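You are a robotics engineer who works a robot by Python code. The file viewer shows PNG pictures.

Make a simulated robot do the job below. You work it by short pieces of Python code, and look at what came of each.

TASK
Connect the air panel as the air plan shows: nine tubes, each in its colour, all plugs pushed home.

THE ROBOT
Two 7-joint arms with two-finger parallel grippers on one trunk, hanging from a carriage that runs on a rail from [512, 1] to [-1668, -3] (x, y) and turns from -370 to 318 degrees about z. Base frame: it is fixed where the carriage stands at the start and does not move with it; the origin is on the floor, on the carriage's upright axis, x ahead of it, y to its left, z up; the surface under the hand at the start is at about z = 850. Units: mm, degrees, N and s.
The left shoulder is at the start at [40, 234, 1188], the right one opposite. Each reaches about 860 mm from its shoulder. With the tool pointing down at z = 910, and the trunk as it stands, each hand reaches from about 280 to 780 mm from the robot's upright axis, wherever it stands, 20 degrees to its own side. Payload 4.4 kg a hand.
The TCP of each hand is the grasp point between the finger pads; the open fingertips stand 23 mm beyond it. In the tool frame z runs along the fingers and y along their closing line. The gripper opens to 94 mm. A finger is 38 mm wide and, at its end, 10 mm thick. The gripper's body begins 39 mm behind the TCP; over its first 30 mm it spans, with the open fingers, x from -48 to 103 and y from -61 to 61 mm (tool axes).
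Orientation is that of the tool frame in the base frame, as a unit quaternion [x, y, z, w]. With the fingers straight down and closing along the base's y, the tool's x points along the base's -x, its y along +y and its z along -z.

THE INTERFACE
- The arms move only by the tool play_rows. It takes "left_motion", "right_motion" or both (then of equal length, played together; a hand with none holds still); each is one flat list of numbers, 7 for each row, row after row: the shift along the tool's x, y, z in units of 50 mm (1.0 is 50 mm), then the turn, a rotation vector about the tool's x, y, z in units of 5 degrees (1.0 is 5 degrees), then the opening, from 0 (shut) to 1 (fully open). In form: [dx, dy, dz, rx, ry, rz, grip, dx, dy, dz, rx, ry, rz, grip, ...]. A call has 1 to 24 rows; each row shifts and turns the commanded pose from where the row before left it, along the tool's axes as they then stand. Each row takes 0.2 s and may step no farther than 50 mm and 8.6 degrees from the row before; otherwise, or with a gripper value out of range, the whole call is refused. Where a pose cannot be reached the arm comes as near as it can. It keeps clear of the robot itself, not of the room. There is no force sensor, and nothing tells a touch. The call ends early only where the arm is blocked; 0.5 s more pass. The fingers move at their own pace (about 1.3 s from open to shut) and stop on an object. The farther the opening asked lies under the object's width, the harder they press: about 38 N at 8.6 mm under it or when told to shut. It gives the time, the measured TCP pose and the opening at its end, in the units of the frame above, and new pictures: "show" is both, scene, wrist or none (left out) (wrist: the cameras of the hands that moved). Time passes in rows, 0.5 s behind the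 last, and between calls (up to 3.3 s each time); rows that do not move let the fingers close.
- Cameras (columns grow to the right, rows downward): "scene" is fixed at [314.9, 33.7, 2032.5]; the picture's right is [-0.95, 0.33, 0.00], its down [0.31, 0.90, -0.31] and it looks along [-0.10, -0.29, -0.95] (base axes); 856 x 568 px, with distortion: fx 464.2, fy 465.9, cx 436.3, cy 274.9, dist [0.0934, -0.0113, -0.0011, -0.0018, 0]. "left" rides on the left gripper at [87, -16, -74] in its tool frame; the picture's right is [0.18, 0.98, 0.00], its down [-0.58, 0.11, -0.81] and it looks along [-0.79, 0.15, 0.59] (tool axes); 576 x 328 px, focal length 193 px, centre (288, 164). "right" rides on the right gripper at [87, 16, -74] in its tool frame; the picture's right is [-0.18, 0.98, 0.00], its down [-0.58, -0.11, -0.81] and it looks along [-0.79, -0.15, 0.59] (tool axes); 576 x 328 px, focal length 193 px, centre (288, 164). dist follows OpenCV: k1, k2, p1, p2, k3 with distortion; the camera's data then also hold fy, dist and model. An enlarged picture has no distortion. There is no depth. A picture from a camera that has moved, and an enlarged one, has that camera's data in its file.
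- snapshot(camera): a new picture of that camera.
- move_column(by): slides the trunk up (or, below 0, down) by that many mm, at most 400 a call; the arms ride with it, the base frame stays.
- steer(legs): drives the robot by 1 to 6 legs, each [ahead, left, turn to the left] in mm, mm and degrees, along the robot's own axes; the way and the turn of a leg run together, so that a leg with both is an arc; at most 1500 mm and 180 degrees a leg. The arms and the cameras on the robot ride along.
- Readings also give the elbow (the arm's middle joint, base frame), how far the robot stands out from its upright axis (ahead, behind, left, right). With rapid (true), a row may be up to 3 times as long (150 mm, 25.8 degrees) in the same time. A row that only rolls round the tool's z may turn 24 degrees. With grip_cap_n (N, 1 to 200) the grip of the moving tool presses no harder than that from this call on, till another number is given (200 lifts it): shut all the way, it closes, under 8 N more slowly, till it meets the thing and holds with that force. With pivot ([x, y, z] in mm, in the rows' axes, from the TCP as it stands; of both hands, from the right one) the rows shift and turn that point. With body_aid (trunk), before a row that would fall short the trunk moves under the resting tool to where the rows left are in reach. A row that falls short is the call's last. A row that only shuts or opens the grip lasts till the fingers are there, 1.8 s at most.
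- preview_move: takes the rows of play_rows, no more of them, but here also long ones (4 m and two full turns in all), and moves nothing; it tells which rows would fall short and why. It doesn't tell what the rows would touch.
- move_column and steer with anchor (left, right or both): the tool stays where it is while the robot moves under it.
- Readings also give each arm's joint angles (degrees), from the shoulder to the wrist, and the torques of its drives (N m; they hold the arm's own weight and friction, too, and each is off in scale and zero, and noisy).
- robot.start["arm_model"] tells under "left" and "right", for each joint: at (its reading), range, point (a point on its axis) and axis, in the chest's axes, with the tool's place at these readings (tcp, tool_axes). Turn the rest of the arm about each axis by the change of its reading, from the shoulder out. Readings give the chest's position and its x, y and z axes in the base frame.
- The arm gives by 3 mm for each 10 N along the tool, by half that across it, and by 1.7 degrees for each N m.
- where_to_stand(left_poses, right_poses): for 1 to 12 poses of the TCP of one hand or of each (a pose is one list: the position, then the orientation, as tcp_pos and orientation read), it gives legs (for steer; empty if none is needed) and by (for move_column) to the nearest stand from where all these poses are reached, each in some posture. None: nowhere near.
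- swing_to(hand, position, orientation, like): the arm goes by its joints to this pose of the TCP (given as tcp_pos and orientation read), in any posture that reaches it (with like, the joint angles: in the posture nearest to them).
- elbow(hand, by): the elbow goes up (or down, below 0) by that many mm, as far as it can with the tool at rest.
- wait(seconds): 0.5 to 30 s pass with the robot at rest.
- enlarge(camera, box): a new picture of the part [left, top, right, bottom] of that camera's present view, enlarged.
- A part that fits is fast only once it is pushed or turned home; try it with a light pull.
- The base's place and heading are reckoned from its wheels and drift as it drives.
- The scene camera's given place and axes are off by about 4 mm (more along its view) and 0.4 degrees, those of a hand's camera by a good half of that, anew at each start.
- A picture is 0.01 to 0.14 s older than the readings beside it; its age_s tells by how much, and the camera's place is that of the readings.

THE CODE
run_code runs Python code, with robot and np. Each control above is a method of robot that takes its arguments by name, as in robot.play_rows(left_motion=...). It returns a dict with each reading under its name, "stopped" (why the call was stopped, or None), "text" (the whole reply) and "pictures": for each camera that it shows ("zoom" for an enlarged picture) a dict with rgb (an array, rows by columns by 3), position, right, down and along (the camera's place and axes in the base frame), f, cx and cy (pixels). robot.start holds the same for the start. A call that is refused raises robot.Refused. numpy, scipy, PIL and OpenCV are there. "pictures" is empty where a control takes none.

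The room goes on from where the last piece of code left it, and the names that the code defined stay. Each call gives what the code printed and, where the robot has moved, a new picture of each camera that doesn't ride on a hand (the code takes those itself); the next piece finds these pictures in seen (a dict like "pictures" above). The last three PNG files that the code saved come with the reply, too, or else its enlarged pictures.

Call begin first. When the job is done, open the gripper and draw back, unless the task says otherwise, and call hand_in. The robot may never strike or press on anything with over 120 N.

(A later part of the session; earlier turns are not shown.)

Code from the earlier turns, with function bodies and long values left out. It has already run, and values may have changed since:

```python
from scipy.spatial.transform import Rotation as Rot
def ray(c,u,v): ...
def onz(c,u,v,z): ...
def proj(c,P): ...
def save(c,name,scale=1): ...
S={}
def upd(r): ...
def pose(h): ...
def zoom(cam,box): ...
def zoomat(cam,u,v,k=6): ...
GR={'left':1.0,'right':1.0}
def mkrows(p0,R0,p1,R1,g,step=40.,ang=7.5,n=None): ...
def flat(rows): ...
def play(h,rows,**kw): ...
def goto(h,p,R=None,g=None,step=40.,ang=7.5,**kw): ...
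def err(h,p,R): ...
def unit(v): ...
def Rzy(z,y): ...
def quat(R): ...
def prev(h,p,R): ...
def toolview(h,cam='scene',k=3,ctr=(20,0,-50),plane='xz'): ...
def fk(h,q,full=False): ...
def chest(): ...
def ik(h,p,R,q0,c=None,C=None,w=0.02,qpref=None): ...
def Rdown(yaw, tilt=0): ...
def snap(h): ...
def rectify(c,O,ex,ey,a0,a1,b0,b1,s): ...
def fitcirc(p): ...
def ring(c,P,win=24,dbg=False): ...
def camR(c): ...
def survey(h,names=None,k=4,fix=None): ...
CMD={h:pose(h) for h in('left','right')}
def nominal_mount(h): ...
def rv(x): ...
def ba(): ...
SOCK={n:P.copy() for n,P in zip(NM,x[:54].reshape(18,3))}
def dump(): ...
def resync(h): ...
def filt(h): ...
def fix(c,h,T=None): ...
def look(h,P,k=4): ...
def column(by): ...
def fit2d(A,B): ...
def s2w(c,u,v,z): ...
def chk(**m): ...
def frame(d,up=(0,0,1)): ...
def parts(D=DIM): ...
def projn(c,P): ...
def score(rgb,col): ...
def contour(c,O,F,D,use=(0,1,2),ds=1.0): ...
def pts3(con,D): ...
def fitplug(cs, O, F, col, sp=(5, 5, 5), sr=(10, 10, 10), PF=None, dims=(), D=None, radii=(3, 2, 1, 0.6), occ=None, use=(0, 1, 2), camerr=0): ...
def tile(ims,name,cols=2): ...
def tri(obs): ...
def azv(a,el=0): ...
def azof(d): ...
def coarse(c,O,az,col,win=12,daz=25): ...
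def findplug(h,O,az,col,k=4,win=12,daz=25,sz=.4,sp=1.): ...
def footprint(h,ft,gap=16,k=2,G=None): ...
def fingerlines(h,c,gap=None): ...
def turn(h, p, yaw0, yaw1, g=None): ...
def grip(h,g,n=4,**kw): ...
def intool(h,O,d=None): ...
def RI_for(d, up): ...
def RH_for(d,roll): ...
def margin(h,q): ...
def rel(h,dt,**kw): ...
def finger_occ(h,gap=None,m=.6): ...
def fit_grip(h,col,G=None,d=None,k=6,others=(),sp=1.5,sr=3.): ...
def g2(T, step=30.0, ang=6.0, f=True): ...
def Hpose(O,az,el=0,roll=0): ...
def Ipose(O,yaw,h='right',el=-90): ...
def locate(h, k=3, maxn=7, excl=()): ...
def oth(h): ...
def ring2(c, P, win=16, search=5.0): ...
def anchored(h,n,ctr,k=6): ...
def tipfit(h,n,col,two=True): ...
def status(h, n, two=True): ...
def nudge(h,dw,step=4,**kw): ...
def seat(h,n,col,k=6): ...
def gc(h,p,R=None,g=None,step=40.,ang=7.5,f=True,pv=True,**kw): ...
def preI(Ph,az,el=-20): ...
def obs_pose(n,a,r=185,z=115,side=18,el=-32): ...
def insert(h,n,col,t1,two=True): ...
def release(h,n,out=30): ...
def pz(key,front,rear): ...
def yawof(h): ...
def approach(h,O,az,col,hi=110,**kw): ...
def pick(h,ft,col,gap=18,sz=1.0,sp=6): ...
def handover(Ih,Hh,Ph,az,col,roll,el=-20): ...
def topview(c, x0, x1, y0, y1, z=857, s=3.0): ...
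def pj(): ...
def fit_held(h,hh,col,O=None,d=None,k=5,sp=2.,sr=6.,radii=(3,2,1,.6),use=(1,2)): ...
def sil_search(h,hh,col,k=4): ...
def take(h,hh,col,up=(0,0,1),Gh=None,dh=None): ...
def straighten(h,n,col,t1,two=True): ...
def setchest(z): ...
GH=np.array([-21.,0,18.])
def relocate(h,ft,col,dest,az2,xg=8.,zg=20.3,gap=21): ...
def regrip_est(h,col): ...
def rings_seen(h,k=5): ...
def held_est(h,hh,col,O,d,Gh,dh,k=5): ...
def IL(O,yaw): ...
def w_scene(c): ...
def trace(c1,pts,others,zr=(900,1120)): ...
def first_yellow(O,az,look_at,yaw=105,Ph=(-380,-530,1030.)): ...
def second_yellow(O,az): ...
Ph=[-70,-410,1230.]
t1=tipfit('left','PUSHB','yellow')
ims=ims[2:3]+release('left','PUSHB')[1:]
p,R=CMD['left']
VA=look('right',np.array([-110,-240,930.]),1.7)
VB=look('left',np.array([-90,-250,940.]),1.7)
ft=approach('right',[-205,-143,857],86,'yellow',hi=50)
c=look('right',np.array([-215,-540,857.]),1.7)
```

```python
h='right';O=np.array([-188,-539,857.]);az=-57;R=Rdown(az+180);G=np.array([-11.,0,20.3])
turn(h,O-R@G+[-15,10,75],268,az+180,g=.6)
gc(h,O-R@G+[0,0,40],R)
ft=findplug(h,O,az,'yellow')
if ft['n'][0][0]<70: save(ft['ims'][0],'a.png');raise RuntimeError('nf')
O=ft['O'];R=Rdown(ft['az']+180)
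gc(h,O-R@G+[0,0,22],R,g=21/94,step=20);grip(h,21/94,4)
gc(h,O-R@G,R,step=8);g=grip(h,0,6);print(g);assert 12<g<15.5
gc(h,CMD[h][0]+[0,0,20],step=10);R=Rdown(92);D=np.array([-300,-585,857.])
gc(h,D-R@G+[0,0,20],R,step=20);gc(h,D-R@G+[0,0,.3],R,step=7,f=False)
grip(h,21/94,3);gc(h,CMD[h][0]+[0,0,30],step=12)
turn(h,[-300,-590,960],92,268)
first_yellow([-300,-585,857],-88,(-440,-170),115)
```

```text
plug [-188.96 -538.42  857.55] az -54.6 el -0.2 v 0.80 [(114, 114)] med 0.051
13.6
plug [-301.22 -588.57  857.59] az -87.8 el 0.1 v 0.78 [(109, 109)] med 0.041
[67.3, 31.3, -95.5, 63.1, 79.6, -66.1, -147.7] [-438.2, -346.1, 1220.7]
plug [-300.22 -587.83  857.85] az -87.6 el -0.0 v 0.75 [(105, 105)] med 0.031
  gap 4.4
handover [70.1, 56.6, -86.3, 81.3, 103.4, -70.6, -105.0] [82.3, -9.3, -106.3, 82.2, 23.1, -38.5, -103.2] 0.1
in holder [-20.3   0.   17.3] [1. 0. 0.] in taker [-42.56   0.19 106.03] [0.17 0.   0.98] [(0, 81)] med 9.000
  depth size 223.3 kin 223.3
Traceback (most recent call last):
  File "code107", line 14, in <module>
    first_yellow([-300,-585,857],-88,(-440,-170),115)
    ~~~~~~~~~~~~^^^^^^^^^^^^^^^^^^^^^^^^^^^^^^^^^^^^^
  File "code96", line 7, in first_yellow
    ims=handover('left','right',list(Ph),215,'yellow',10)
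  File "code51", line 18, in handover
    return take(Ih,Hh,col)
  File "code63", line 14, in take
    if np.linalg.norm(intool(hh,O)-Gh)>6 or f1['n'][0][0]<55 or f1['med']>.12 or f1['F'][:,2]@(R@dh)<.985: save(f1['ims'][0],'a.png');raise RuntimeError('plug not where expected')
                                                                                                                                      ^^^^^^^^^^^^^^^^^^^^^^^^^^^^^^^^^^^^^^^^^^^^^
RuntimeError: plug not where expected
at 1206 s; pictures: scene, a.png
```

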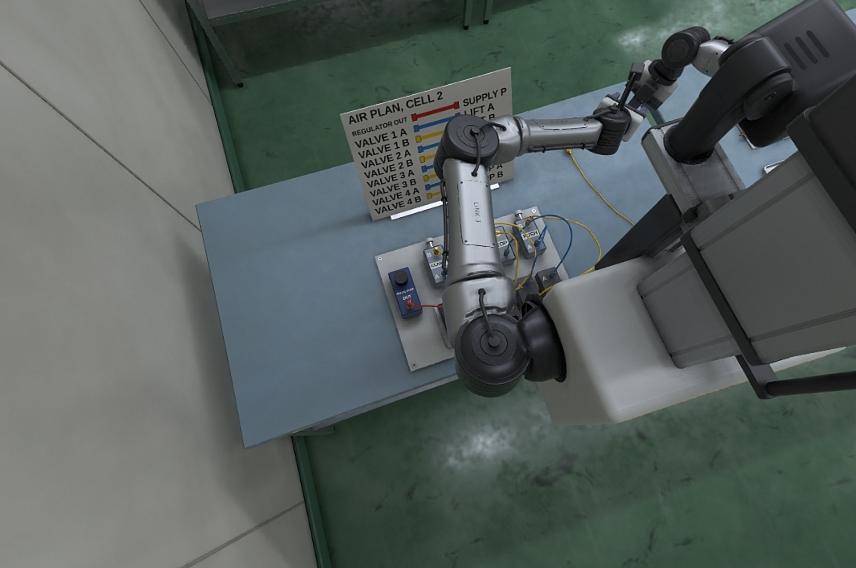

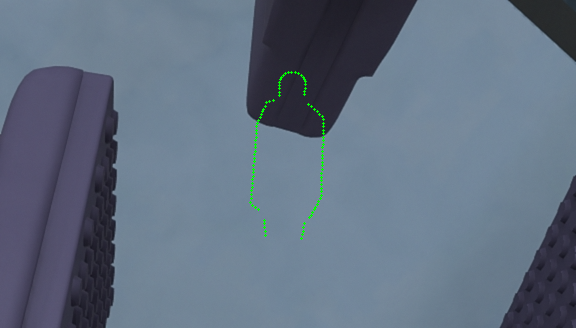

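```python
gc('left',[-130,-440,1180],Rdown(-130,-45),g=.6)
gc('right',[-315,-570,960],Rdown(265),g=.75)
c=look('right',np.array([-305,-570,857.]),1.7)
save(topview(c,-420,-200,-660,-490),'a.png');pj()
```

```text
[95.2, 13.6, -105.1, 120.0, 40.8, -63.4, -95.7] [70.2, 40.0, -96.0, 78.6, 78.0, -68.9, -134.2] 56.0 71.1
at 1209 s; pictures: scene, a.png
```

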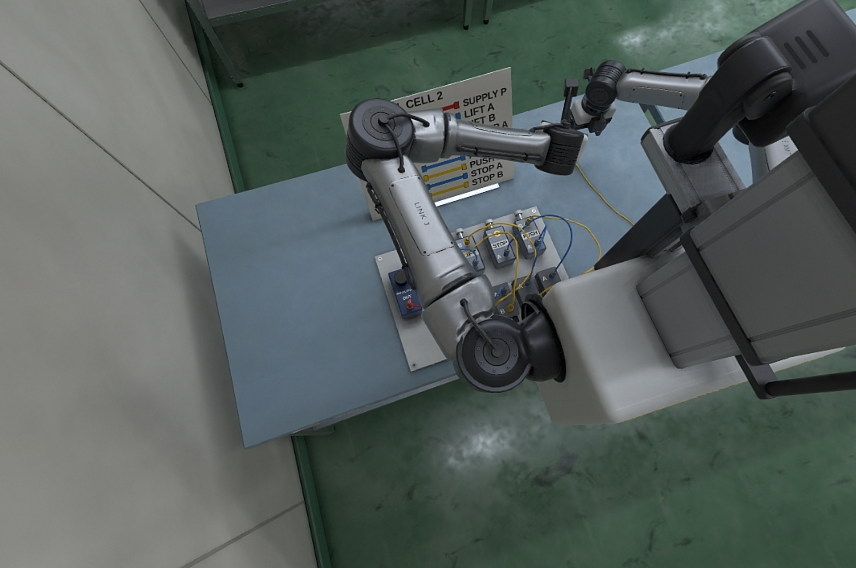

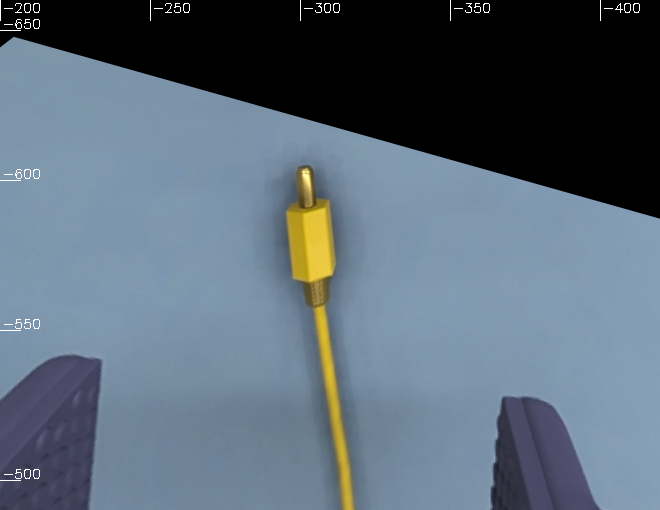

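```python
def pick(h,ft,col,gap=18,sz=1.0,sp=6):
    O=ft['O'];az=ft['az'];R=Rdown(az)
    gc(h,O-R@GH+[0,0,15],R,g=.42,step=20);grip(h,.42,2)
    ft=findplug(h,O,az,col,k=5,sz=sz,sp=sp,win=5,daz=6)
    if np.linalg.norm(ft['O']-O)>4 or ft['n'][0][0]<60: save(ft['ims'][0],'a.png');raise RuntimeError('pick fit odd')
    O=ft['O'].copy();az=ft['az'];R=Rdown(az);O[2]=min(O[2],857.)-.7
    grip(h,gap/94,3)
    gc(h,O-R@GH,R,step=8)
    g=grip(h,0,6);print('  gap',g,err(h,*CMD[h])[0])
    if g<4.55:
        grip(h,.15,3);nudge(h,[0,0,-1.]);g=grip(h,0,6);print('  regrip gap',g)
    if not 3.8<g<6.2: raise RuntimeError('bad pick')
    gc(h,CMD[h][0]+[0,0,25],step=8);grip(h,0,3)
    print('  lifted gap',S[h+'_finger_gap'])
    if S[h+'_finger_gap']<4: raise RuntimeError('slipped')
    return ft
first_yellow([-302,-591,857],-86,(-440,-170),115)
```

```text
plug [-302.73 -592.09  857.67] az -84.3 el -0.4 v 0.76 [(109, 109)] med 0.046
[68.0, 30.5, -96.8, 61.1, 81.2, -65.4, -151.0] [-436.7, -345.7, 1220.3]
plug [-302.51 -591.51  857.75] az -84.0 el 0.4 v 0.74 [(106, 106)] med 0.028
  gap 4.5 [-0.5   0.51 -0.42]
  regrip gap 4.6
  lifted gap 4.6
handover [68.6, 56.6, -84.5, 80.9, 103.1, -70.5, -105.4] [81.6, -9.4, -106.3, 81.9, 22.4, -38.6, -102.8] 4.6
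in holder [-19.72   0.3   15.93] [ 1.   -0.01 -0.04] in taker [-40.82   0.6  106.3 ] [ 0.22 -0.    0.98] [(82, 82)] med 0.028
  depth size 222.5 kin 223.0
in holder [-19.68   1.33  15.98] [ 1.   -0.   -0.02] in taker [-2.9   1.1  31.59] [0.17 0.   0.99] [(86, 86)] med 0.037
  depth size 140.7 kin 140.9
  corr [-0.    1.12  1.4 ]
  gap 13.7
grip [-3.63 -0.02 29.97] [ 0.15 -0.01  0.99] theta 8.7 [(31, 112)] med 0.029 sd [0.96 0.21 0.84 0.46 0.73 1.9 ]
  PLG (array([-3.52, -0.04, 29.85]), array([ 0.15, -0.01,  0.99]))
[65.4, -19.5, -108.6, 52.9, 10.3, -23.5, -103.3] [39.5, 85.5, -104.0, 125.7, 36.8, -46.0, 38.1] 13.7 93.8
at 1243 s; pictures: scene, b.png, a.png
```

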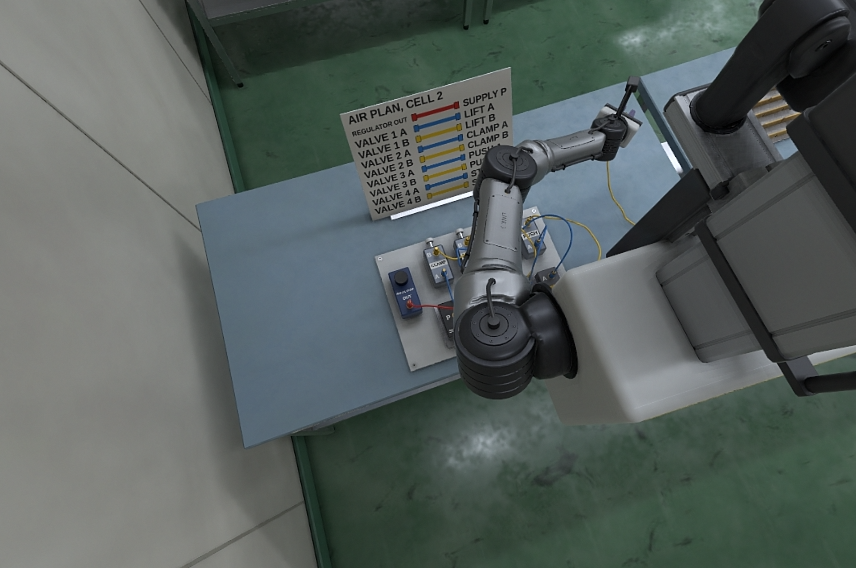

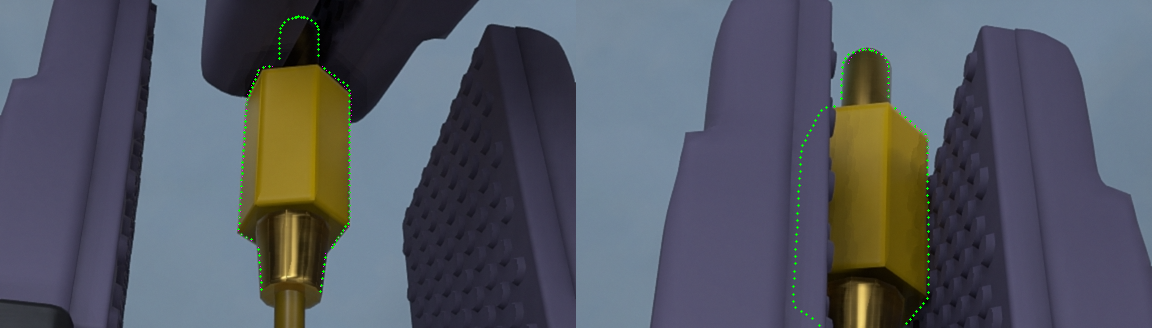

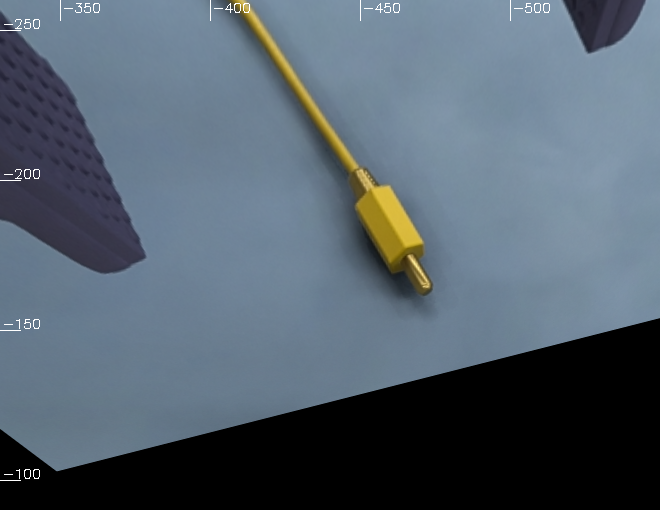

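```python
second_yellow([-466,-174,857],120)
g2({'left':IL([-70,-260,1220],25),'right':Hpose([-370,-390,1250],205)});pj()
g2({'left':IL([-95,-140,1130],72),'right':Hpose([-200,-400,1260],235)});pj()
g2({'left':IL([-95,-100,1040],85),'right':Hpose([-120,-380,1240],250)})
g2({'left':IL([-95,-100,931],85),'right':Hpose([-90,-350,1200],250)},step=20)
g2({'left':IL(SOCK['V4B']+[0,0,32],85),'right':Hpose([-80,-400,1190],255)},step=12);pj()
tile([snap('left'),look('right',SOCK['V4B']+[0,-20,40],2.5)],'b.png')
t1=tipfit('left','V4B','yellow');tile(t1['ims'],'a.png')
```

```text
plug [-466.02 -173.33  857.5 ] az 120.9 el 0.3 v 0.76 [(109, 109)] med 0.060
[36.0, 85.5, -106.2, 121.2, 32.0, -39.7, 35.1] [-638.5, -59.4, 1348.2]
plug [-466.32 -173.27  857.83] az 120.8 el 0.1 v 0.74 [(107, 107)] med 0.046
  gap 4.2 [-0.63  0.63 -1.27]
  regrip gap 4.1
  lifted gap 4.1
grip [-3.62  0.05 30.01] [ 0.16 -0.01  0.99] theta 9.0 [(31, 113)] med 0.015 sd [0.94 0.2  0.83 0.49 0.63 1.91]
  PLG (array([-3.49,  0.03, 29.87]), array([ 0.16, -0.01,  0.99]))
[79.4, 27.3, -107.0, 117.0, 76.1, -67.5, -32.8] [65.8, 74.9, -98.7, 128.8, 64.1, -69.9, -26.4] 13.7 4.8
[58.6, 15.9, -104.5, 124.9, 45.3, -83.6, 48.8] [68.2, 67.9, -98.2, 115.6, 69.1, -68.3, -63.4] 13.7 4.8
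[31.8, 7.5, -107.9, 116.5, 19.0, -98.9, 95.7] [71.2, 43.7, -99.1, 116.0, 67.6, -76.5, -69.6] 13.7 4.8
[23.5, 3.3, -107.9, 74.5, 13.7, -66.7, 98.5] [65.9, 22.9, -102.6, 100.9, 63.1, -73.9, -81.0] 13.7 4.8
tip-socket [ 0.44  0.78 18.9 ] axis [ 0.    0.01 -1.  ] n [(35, 113), (38, 93)] med 0.088 grip [-3.24  0.01 29.96] rings [(array([-0.44, -0.4 ]), 8.51), (array([-1.13, -3.11]), 8.4)]
at 1276 s; pictures: scene, b.png, a.png
```

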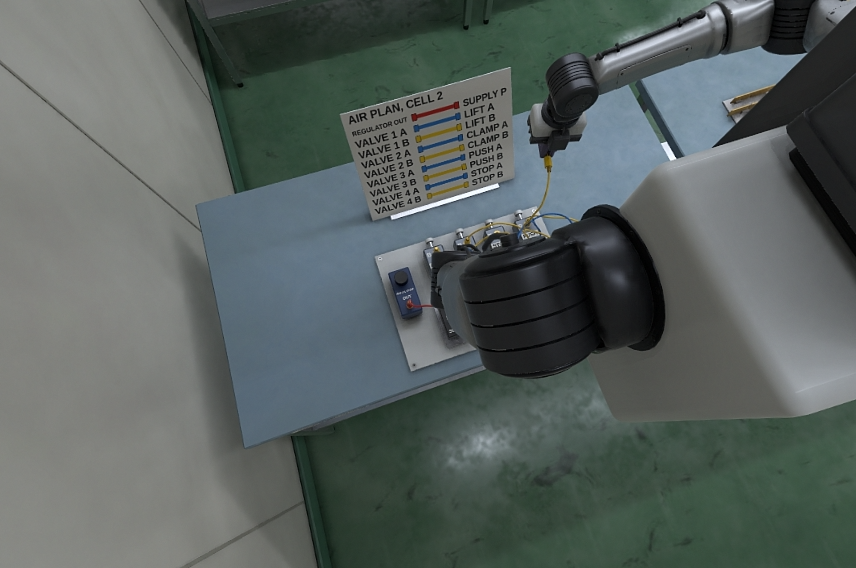

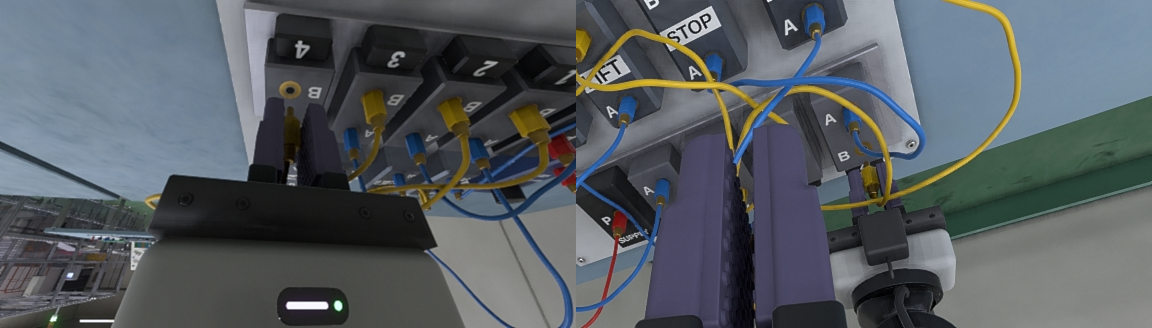

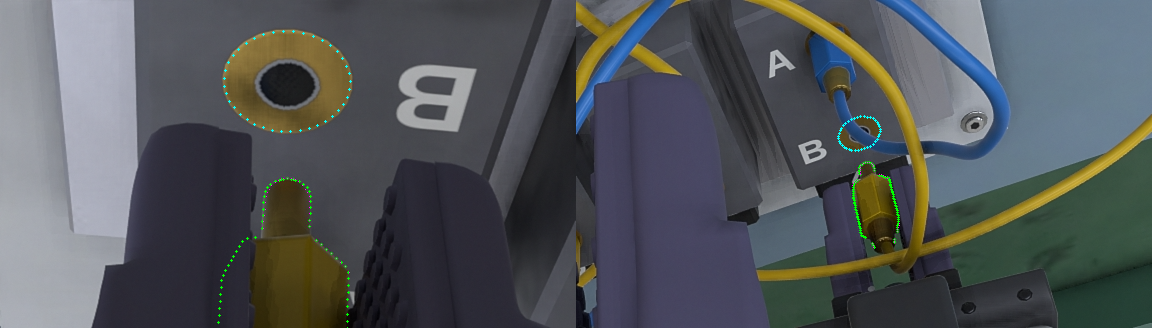

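```python
im1=insert('left','V4B','yellow',t1)
im1=im1[2:3]+release('left','V4B')[:1]
p,R=CMD['left'];gc('left',p+[40,50,100],R)
gc('left',[130,-150,1170],Rdown(25,15),g=1)
Ph=[-90,-410,1235.]
gc('right',*Hpose(Ph,240,-8,10),step=15)
b=look('left',np.array([-70,-280,1040.]),1.8)
gc('left',[190,-300,1240],Rdown(-40,0),g=.6)
gc('left',[90,-350,1275],Rdown(-100,-35))
gc('left',*preI(Ph,240,-8),g=.6);pj()
tile(im1+[b,look('left',np.array(Ph),4)],'a.png')
```

```text
tip-socket [-0.45  0.58  8.3 ] axis [-0.01  0.02 -1.  ] n [(32, 116), (28, 86)] med 0.071 grip [-3.1   0.03 29.64] rings [(array([-0.08, -0.77]), 8.46), (array([-1.35, -2.69]), 8.42)]
  entry give [-0.31  0.27  0.96]
  pushed: height of front above ring by reading -0.1 [-0.91 -0.83  9.86] [4.42, -5.23, 3.09, 0.31, -0.09, 1.89, -0.23]
[66.3, 18.4, -127.1, 130.3, -28.3, -91.9, -74.2] [65.4, 31.7, -95.7, 106.4, 69.3, -66.9, -73.2] 56.1 4.8
at 1296 s; pictures: scene, a.png
```

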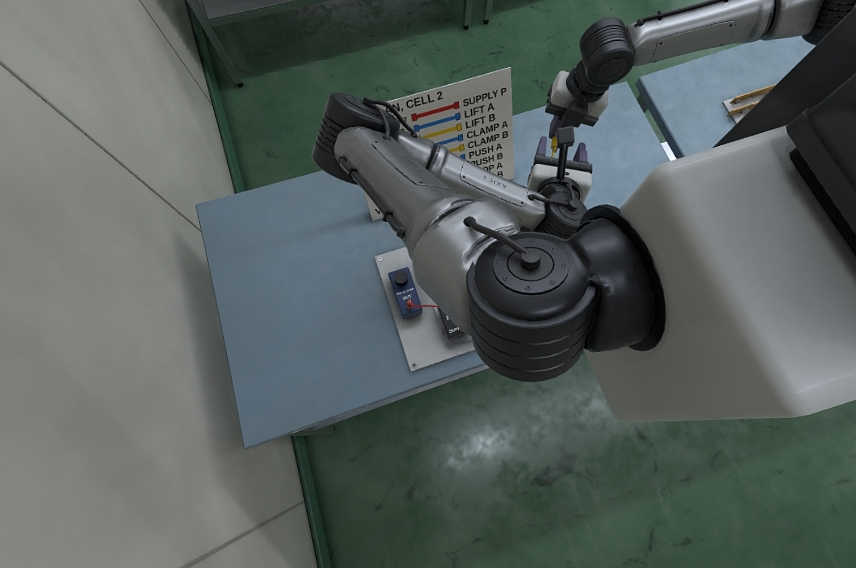

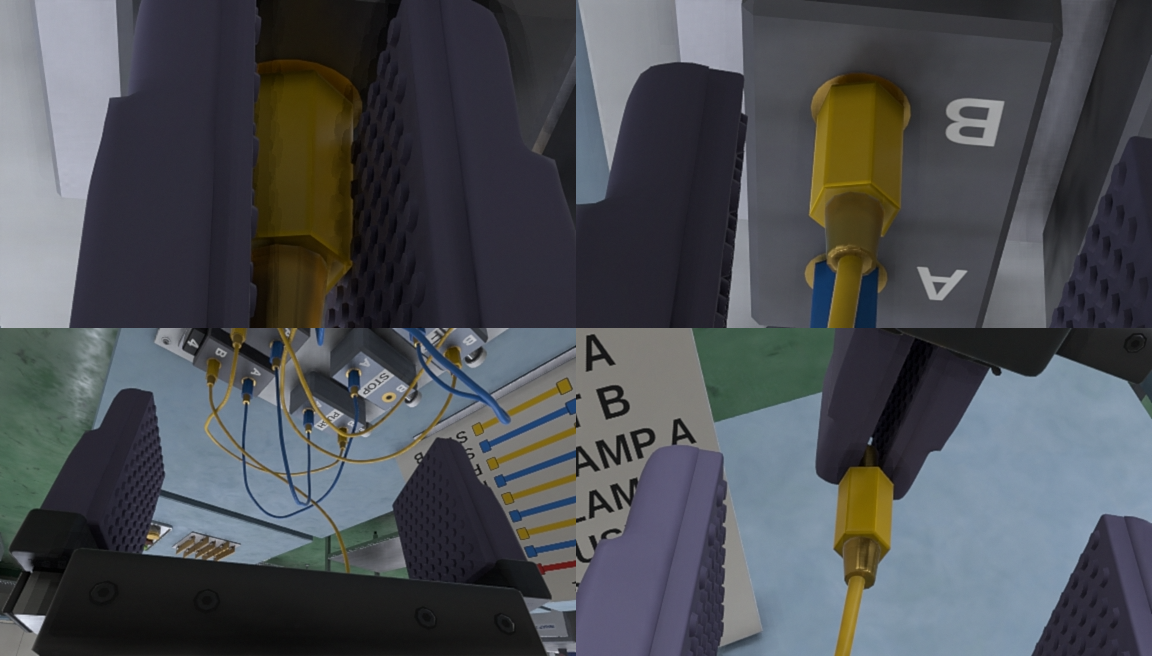

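```python
ims=take('left','right','yellow')
tile(ims,'a.png')
```

```text
in holder [-20.04  -0.37  14.97] [ 1.   -0.01 -0.07] in taker [-39.88   0.24 105.74] [0.24 0.   0.97] [(82, 82)] med 0.029
  depth size 221.5 kin 223.0
in holder [-20.75  -0.1   14.86] [ 1.   -0.02 -0.09] in taker [-2.33  0.5  30.16] [ 0.22 -0.    0.97] [(86, 86)] med 0.048
  depth size 139.2 kin 141.2
  corr [-0.32  0.7   1.02]
  gap 13.5
grip [-4.43  0.31 29.56] [ 0.16 -0.    0.99] theta 9.1 [(31, 114)] med 0.043 sd [1.02 0.2  0.91 0.46 0.7  1.49]
  PLG (array([-4.15,  0.26, 29.24]), array([ 0.16, -0.  ,  0.99]))
at 1305 s; pictures: scene, a.png
```

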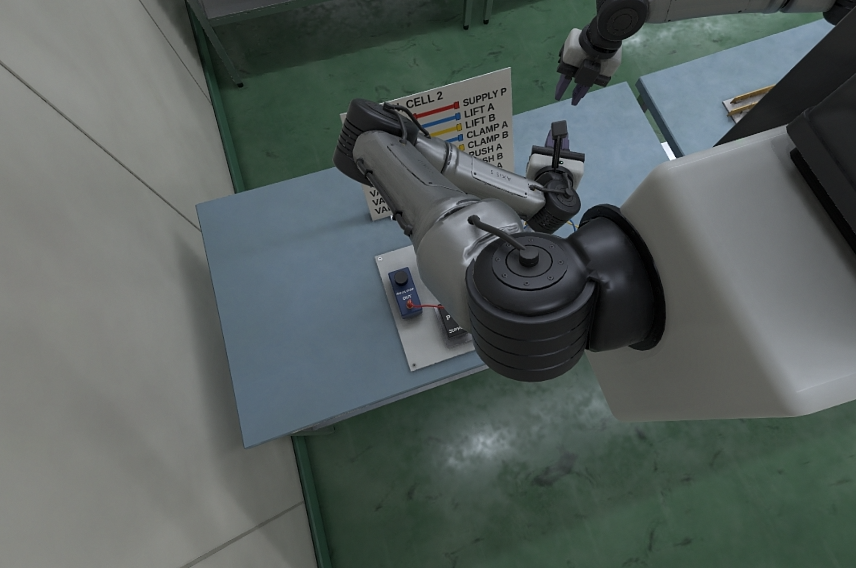

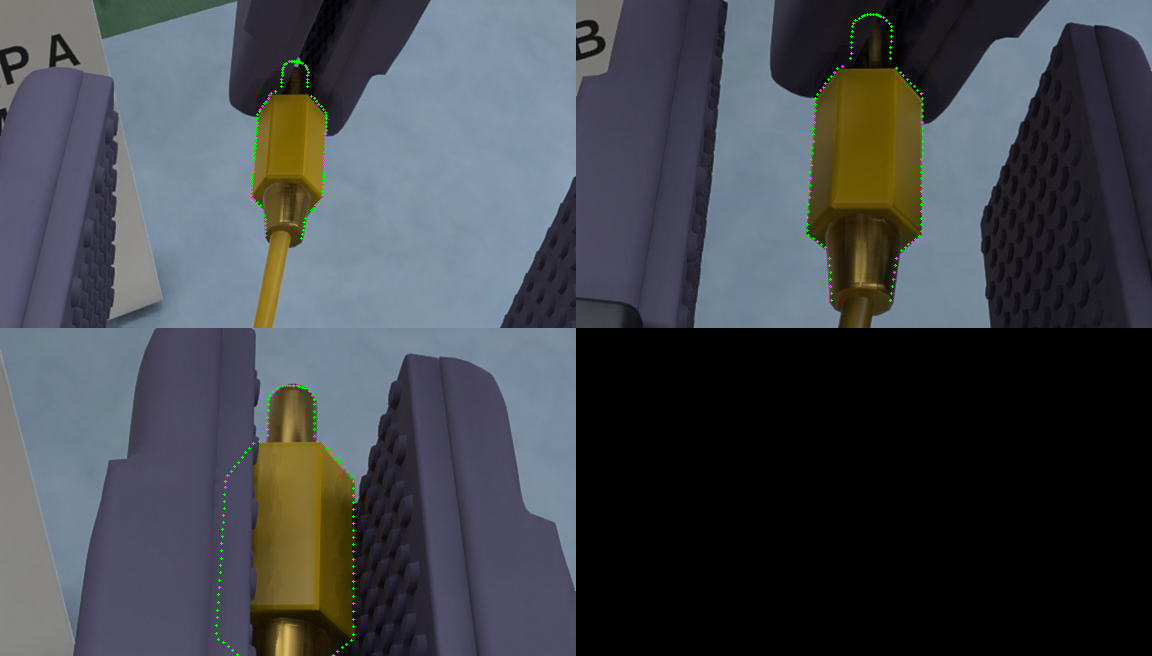

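```python
gc('right',[-270,-450,1260],Rdown(215,10))
gc('left',*IL([-10,-410,1220],-90),step=20);a=regrip_est('left','yellow')
column(-90)
b=snap('right');c=snap('left')
tile([a,b['rgb'] if isinstance(b,dict) else b,c['rgb'] if isinstance(c,dict) else c],'a.png')
print(CMD)
```

```text
grip [-4.26  0.14 29.53] [0.18 0.   0.98] theta 10.2 [(30, 115)] med 0.054 sd [1.02 0.19 0.92 0.53 0.55 1.64]
  PLG (array([-4.08,  0.1 , 29.33]), array([0.18, 0.  , 0.98]))
{'left': (array([  -9.88, -418.87, 1158.31]), array([[-0.  , -1.  , -0.  ],
       [-0.99,  0.  ,  0.16],
       [-0.16,  0.  , -0.99]])), 'right': (array([-269.93, -450.19, 1170.31]), array([[-0.81, -0.57,  0.14],
       [-0.56,  0.82,  0.1 ],
       [-0.17,  0.  , -0.98]]))}
at 1311 s; pictures: scene, a.png
```

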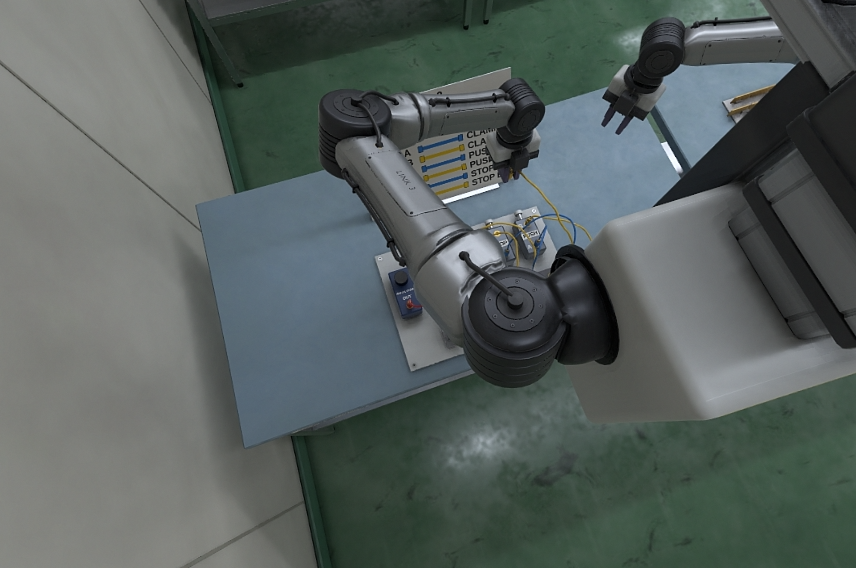

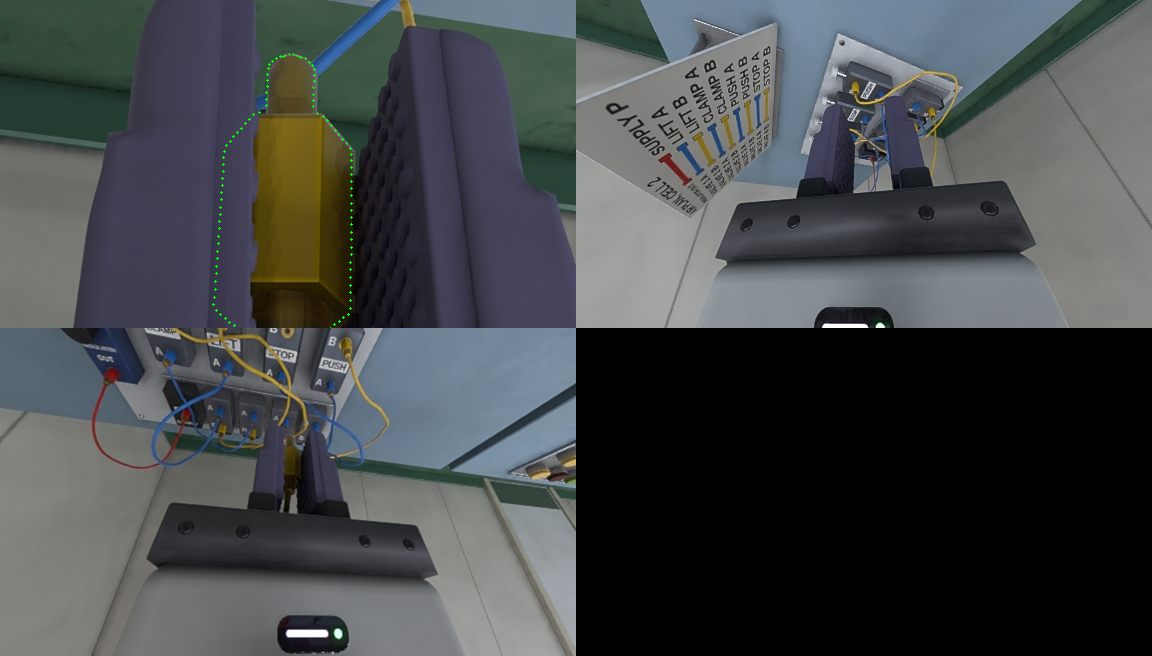

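```python
gc('right',*Hpose(SOCK['STOPB']+235*azv(203)+[0,0,230],203-22,-26))
a=look('right',SOCK['STOPB']+[0,20,60],2.2);b=look('left',SOCK['STOPB']+[0,40,40],2.2)
tile([a,b],'a.png')
```

```text
at 1312 s; pictures: scene, a.png
```

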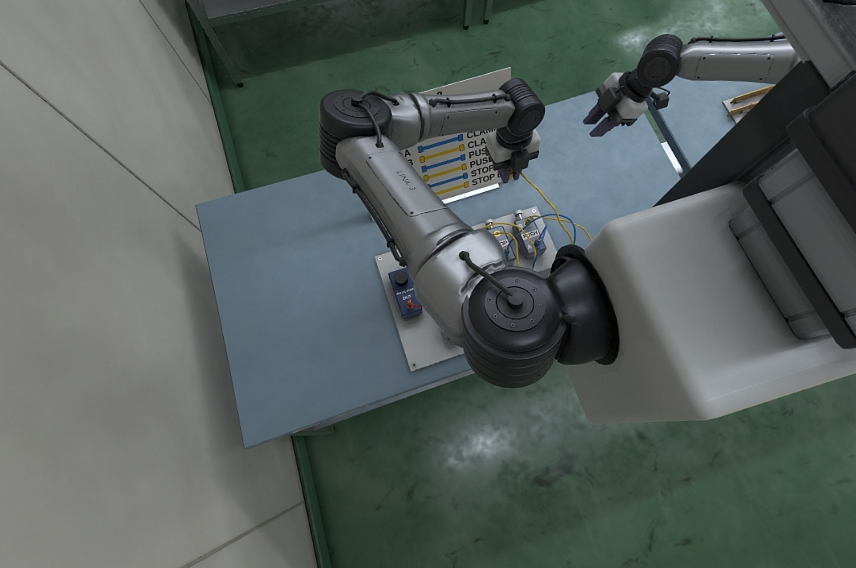

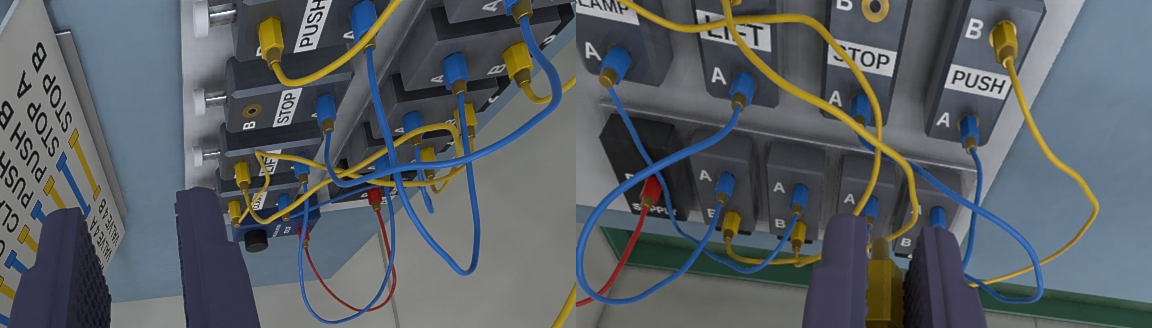

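```python
gc('left',*IL(SOCK['STOPB']+[0,-35,110],-90),step=20)
gc('left',*IL(SOCK['STOPB']+[0,-30,34],-90),step=20)
gc('left',*IL(SOCK['STOPB']+[0,0,32],-90),step=12)
gc('right',*obs_pose('STOPB',203,r=215,z=140,side=-22,el=-26))
t1=tipfit('left','STOPB','yellow')
a=look('right',SOCK['STOPB']+[0,20,60],2.2);b=snap('left')
tile(t1['ims']+[a,b],'a.png')
```

```text
tip-socket [-0.39 -0.26 19.92] axis [-0.02  0.01 -1.  ] n [(35, 114), (33, 117)] med 0.066 grip [-2.85 -0.03 28.  ] rings [(array([ 0.26, -1.04]), 8.49), (array([ 0.11, -2.56]), 8.46)]
at 1317 s; pictures: scene, a.png
```

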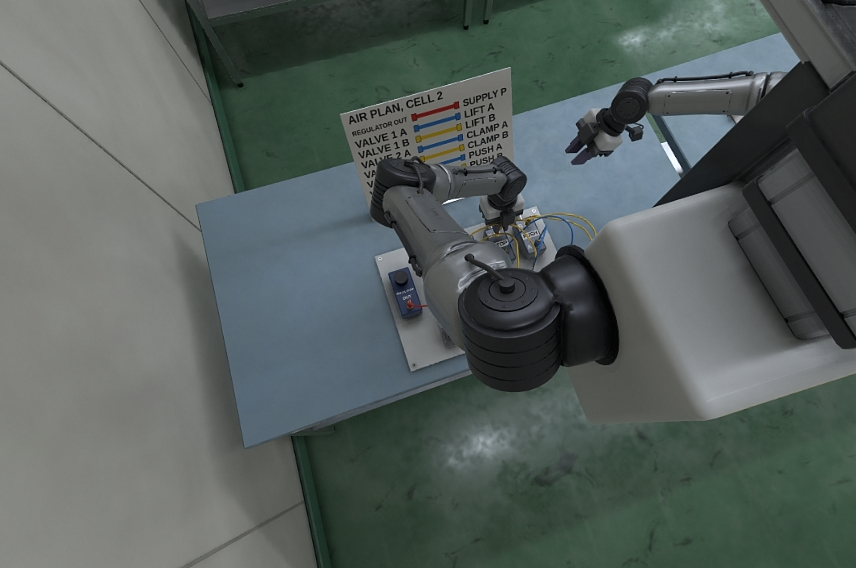

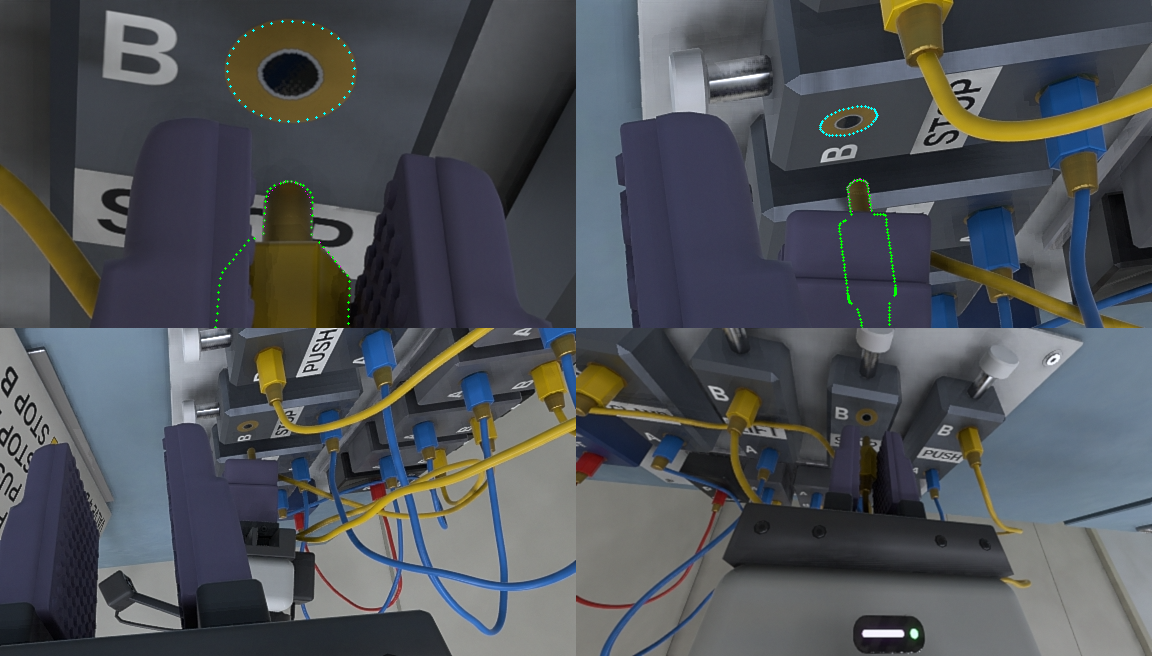

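```python
ims=insert('left','STOPB','yellow',t1)
tile(ims,'a.png')
```

```text
tip-socket [-0.97 -0.17  8.63] axis [ 0.01 -0.   -1.  ] n [(27, 115), (30, 115)] med 0.065 grip [-2.21  0.03 27.24] rings [(array([ 1.49, -1.84]), 8.43), (array([ 1.52, -2.24]), 8.47)]
  entry give [-1.15  0.36 -0.67]
  pushed: height of front above ring by reading 0.8 [-1.05  1.06 10.83] [14.33, 0.36, 4.1, -3.74, -1.32, 2.42, -0.29]
at 1323 s; pictures: scene, a.png
```

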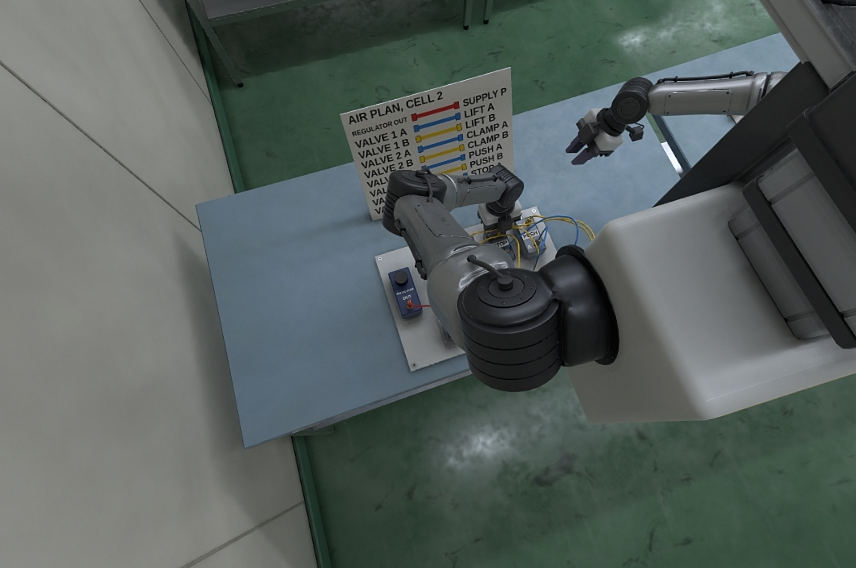

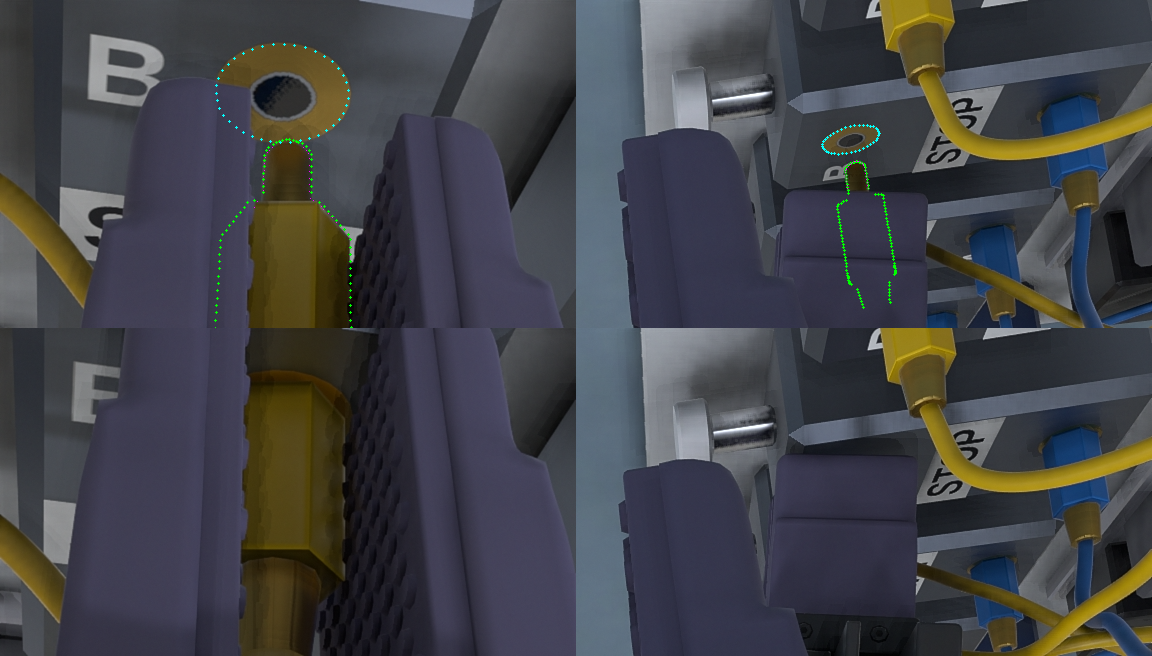

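```python
ims=release('left','STOPB')
p,R=CMD['left'];gc('left',p+[20,-20,150],R,g=1)
a=look('right',SOCK['STOPB']+[0,0,12],6);b=look('right',SOCK['STOPB']+[0,60,40],2)
tile(ims+[a,b],'a.png')
```

```text
at 1327 s; pictures: scene, a.png
```

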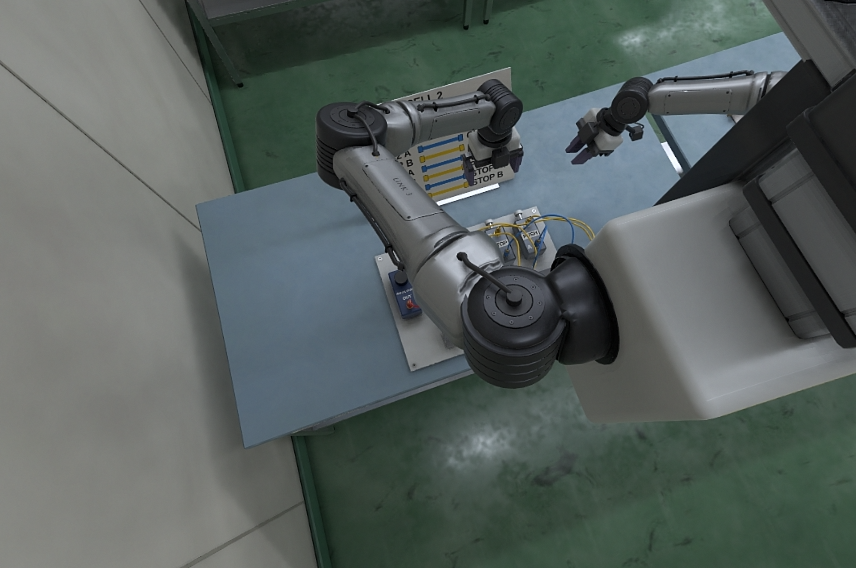

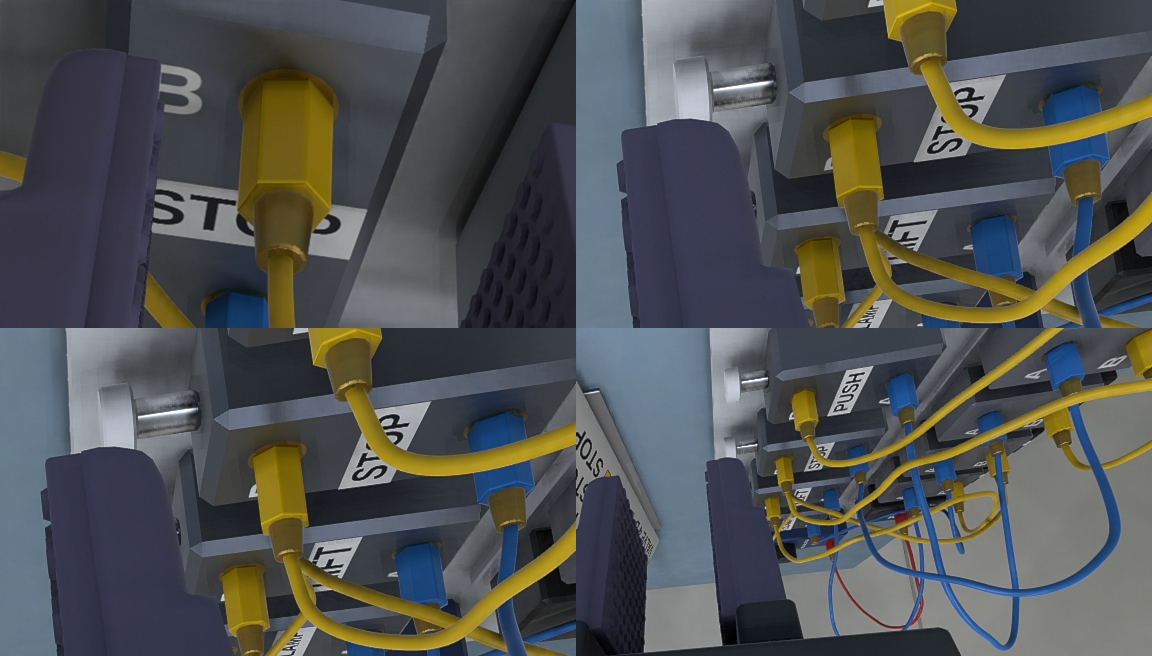

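```python
gc('right',[-250,-440,1170],Rdown(200,10),g=1)
gc('left',[30,-420,1200],CMD['left'][1],g=1)
column(80)
r=robot.steer(legs=[[0,-650,0]]);upd(r);resync('left');resync('right')
print(r['text'][:400])
a=zoom('scene',[365,180,625,380]);b=zoom('scene',[325,55,535,230])
save(a['rgb'],'a.png');save(b['rgb'],'b.png')
```

```text
clock: 1334.7
left_tcp_pos: [-622.3, -421.2, 1278.1]
left_orientation: [0.705, -0.704, -0.063, -0.063]
left_finger_gap: 93.8
left_joint angles: [80.2, 25.8, -107.2, 105.6, 85.6, -73.3, -99.1]
left_joint torques: [24.53, 0.01, 10.32, 2.1, -0.01, 0.18, -0.22]
left_elbow: [-320.9, -388.0, 1545.8]
right_tcp_pos: [-902.1, -440.8, 1250.7]
right_orientation: [-0.174, 0.981, 0.013, 0.086]
right_finger_gap
at 1335 s; pictures: scene, a.png, b.png
```

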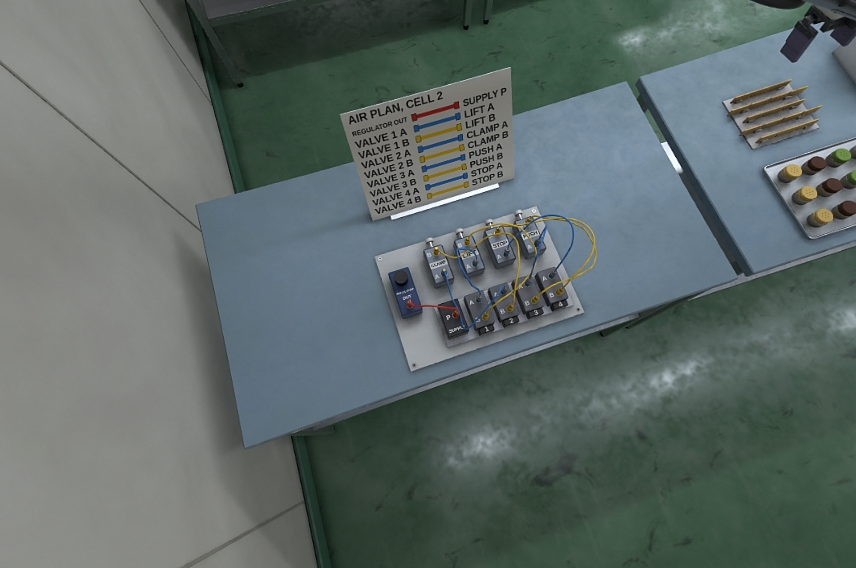

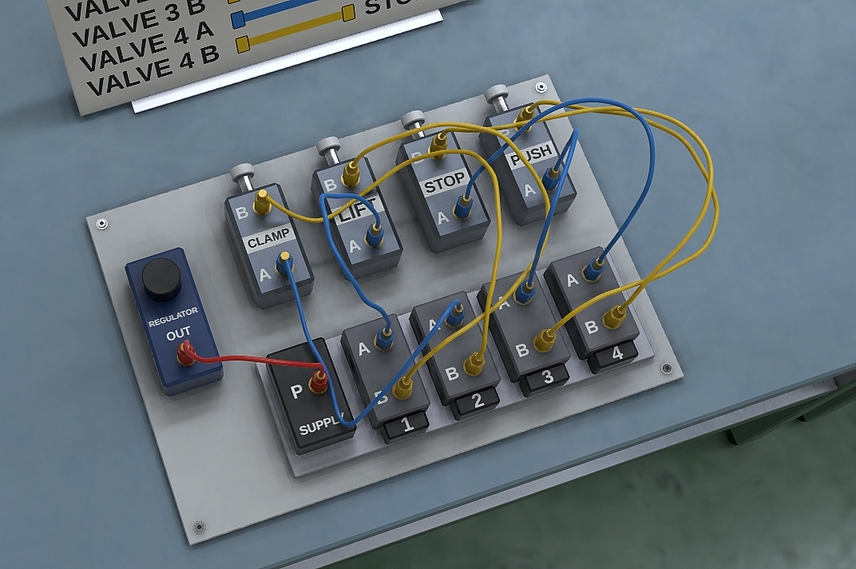

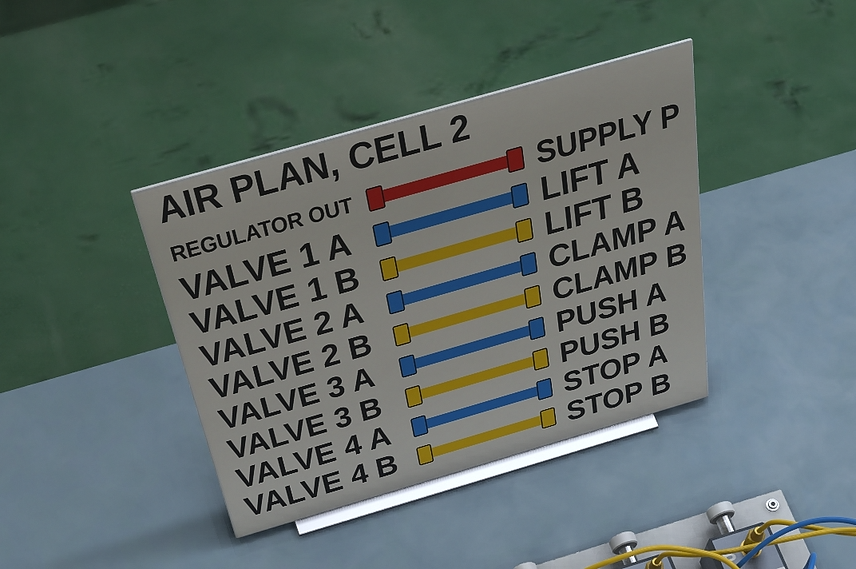

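```python
r=robot.steer(legs=[[0,650,0]]);upd(r);resync('left');resync('right')
print(S['chest position'],CMD)
def tryp(h,p,R):
    try:
        chk(**{h:mkrows(*CMD[h],np.array(p,float),R,GR[h],n=12)});return 'ok'
    except Exception as e: return str(e)[:300]
for h,p,R in [('right',[-200,-300,1250],Rdown(150,0)),('left',[300,-350,1270],Rdown(0,0))]:
    print(tryp(h,p,R))
def q(R): return list(Rot.from_matrix(R).as_quat())
for y in (-60,-90):
  for z in (1000,1050):
    print(y,z,robot.where_to_stand(right_poses=[[x,y,z]+q(Rdown(100,0)) for x in (-100,0)])['text'][:300])
```

```text
[-29.4, 0.9, 1615.2] {'left': (array([  32.8, -419.7, 1278.5]), array([[-0.  , -1.  , -0.  ],
       [-0.98,  0.  ,  0.18],
       [-0.18,  0.  , -0.98]])), 'right': (array([-245.4, -439.5, 1250.9]), array([[-0.93, -0.34,  0.16],
       [-0.34,  0.94,  0.06],
       [-0.17, -0.  , -0.99]]))}
ok
ok
-60 1000 legs: []
by: 0.0
-60 1050 legs: []
by: 0.0
-90 1000 legs: []
by: 0.0
-90 1050 legs: []
by: 0.0
at 1338 s; pictures: scene
```

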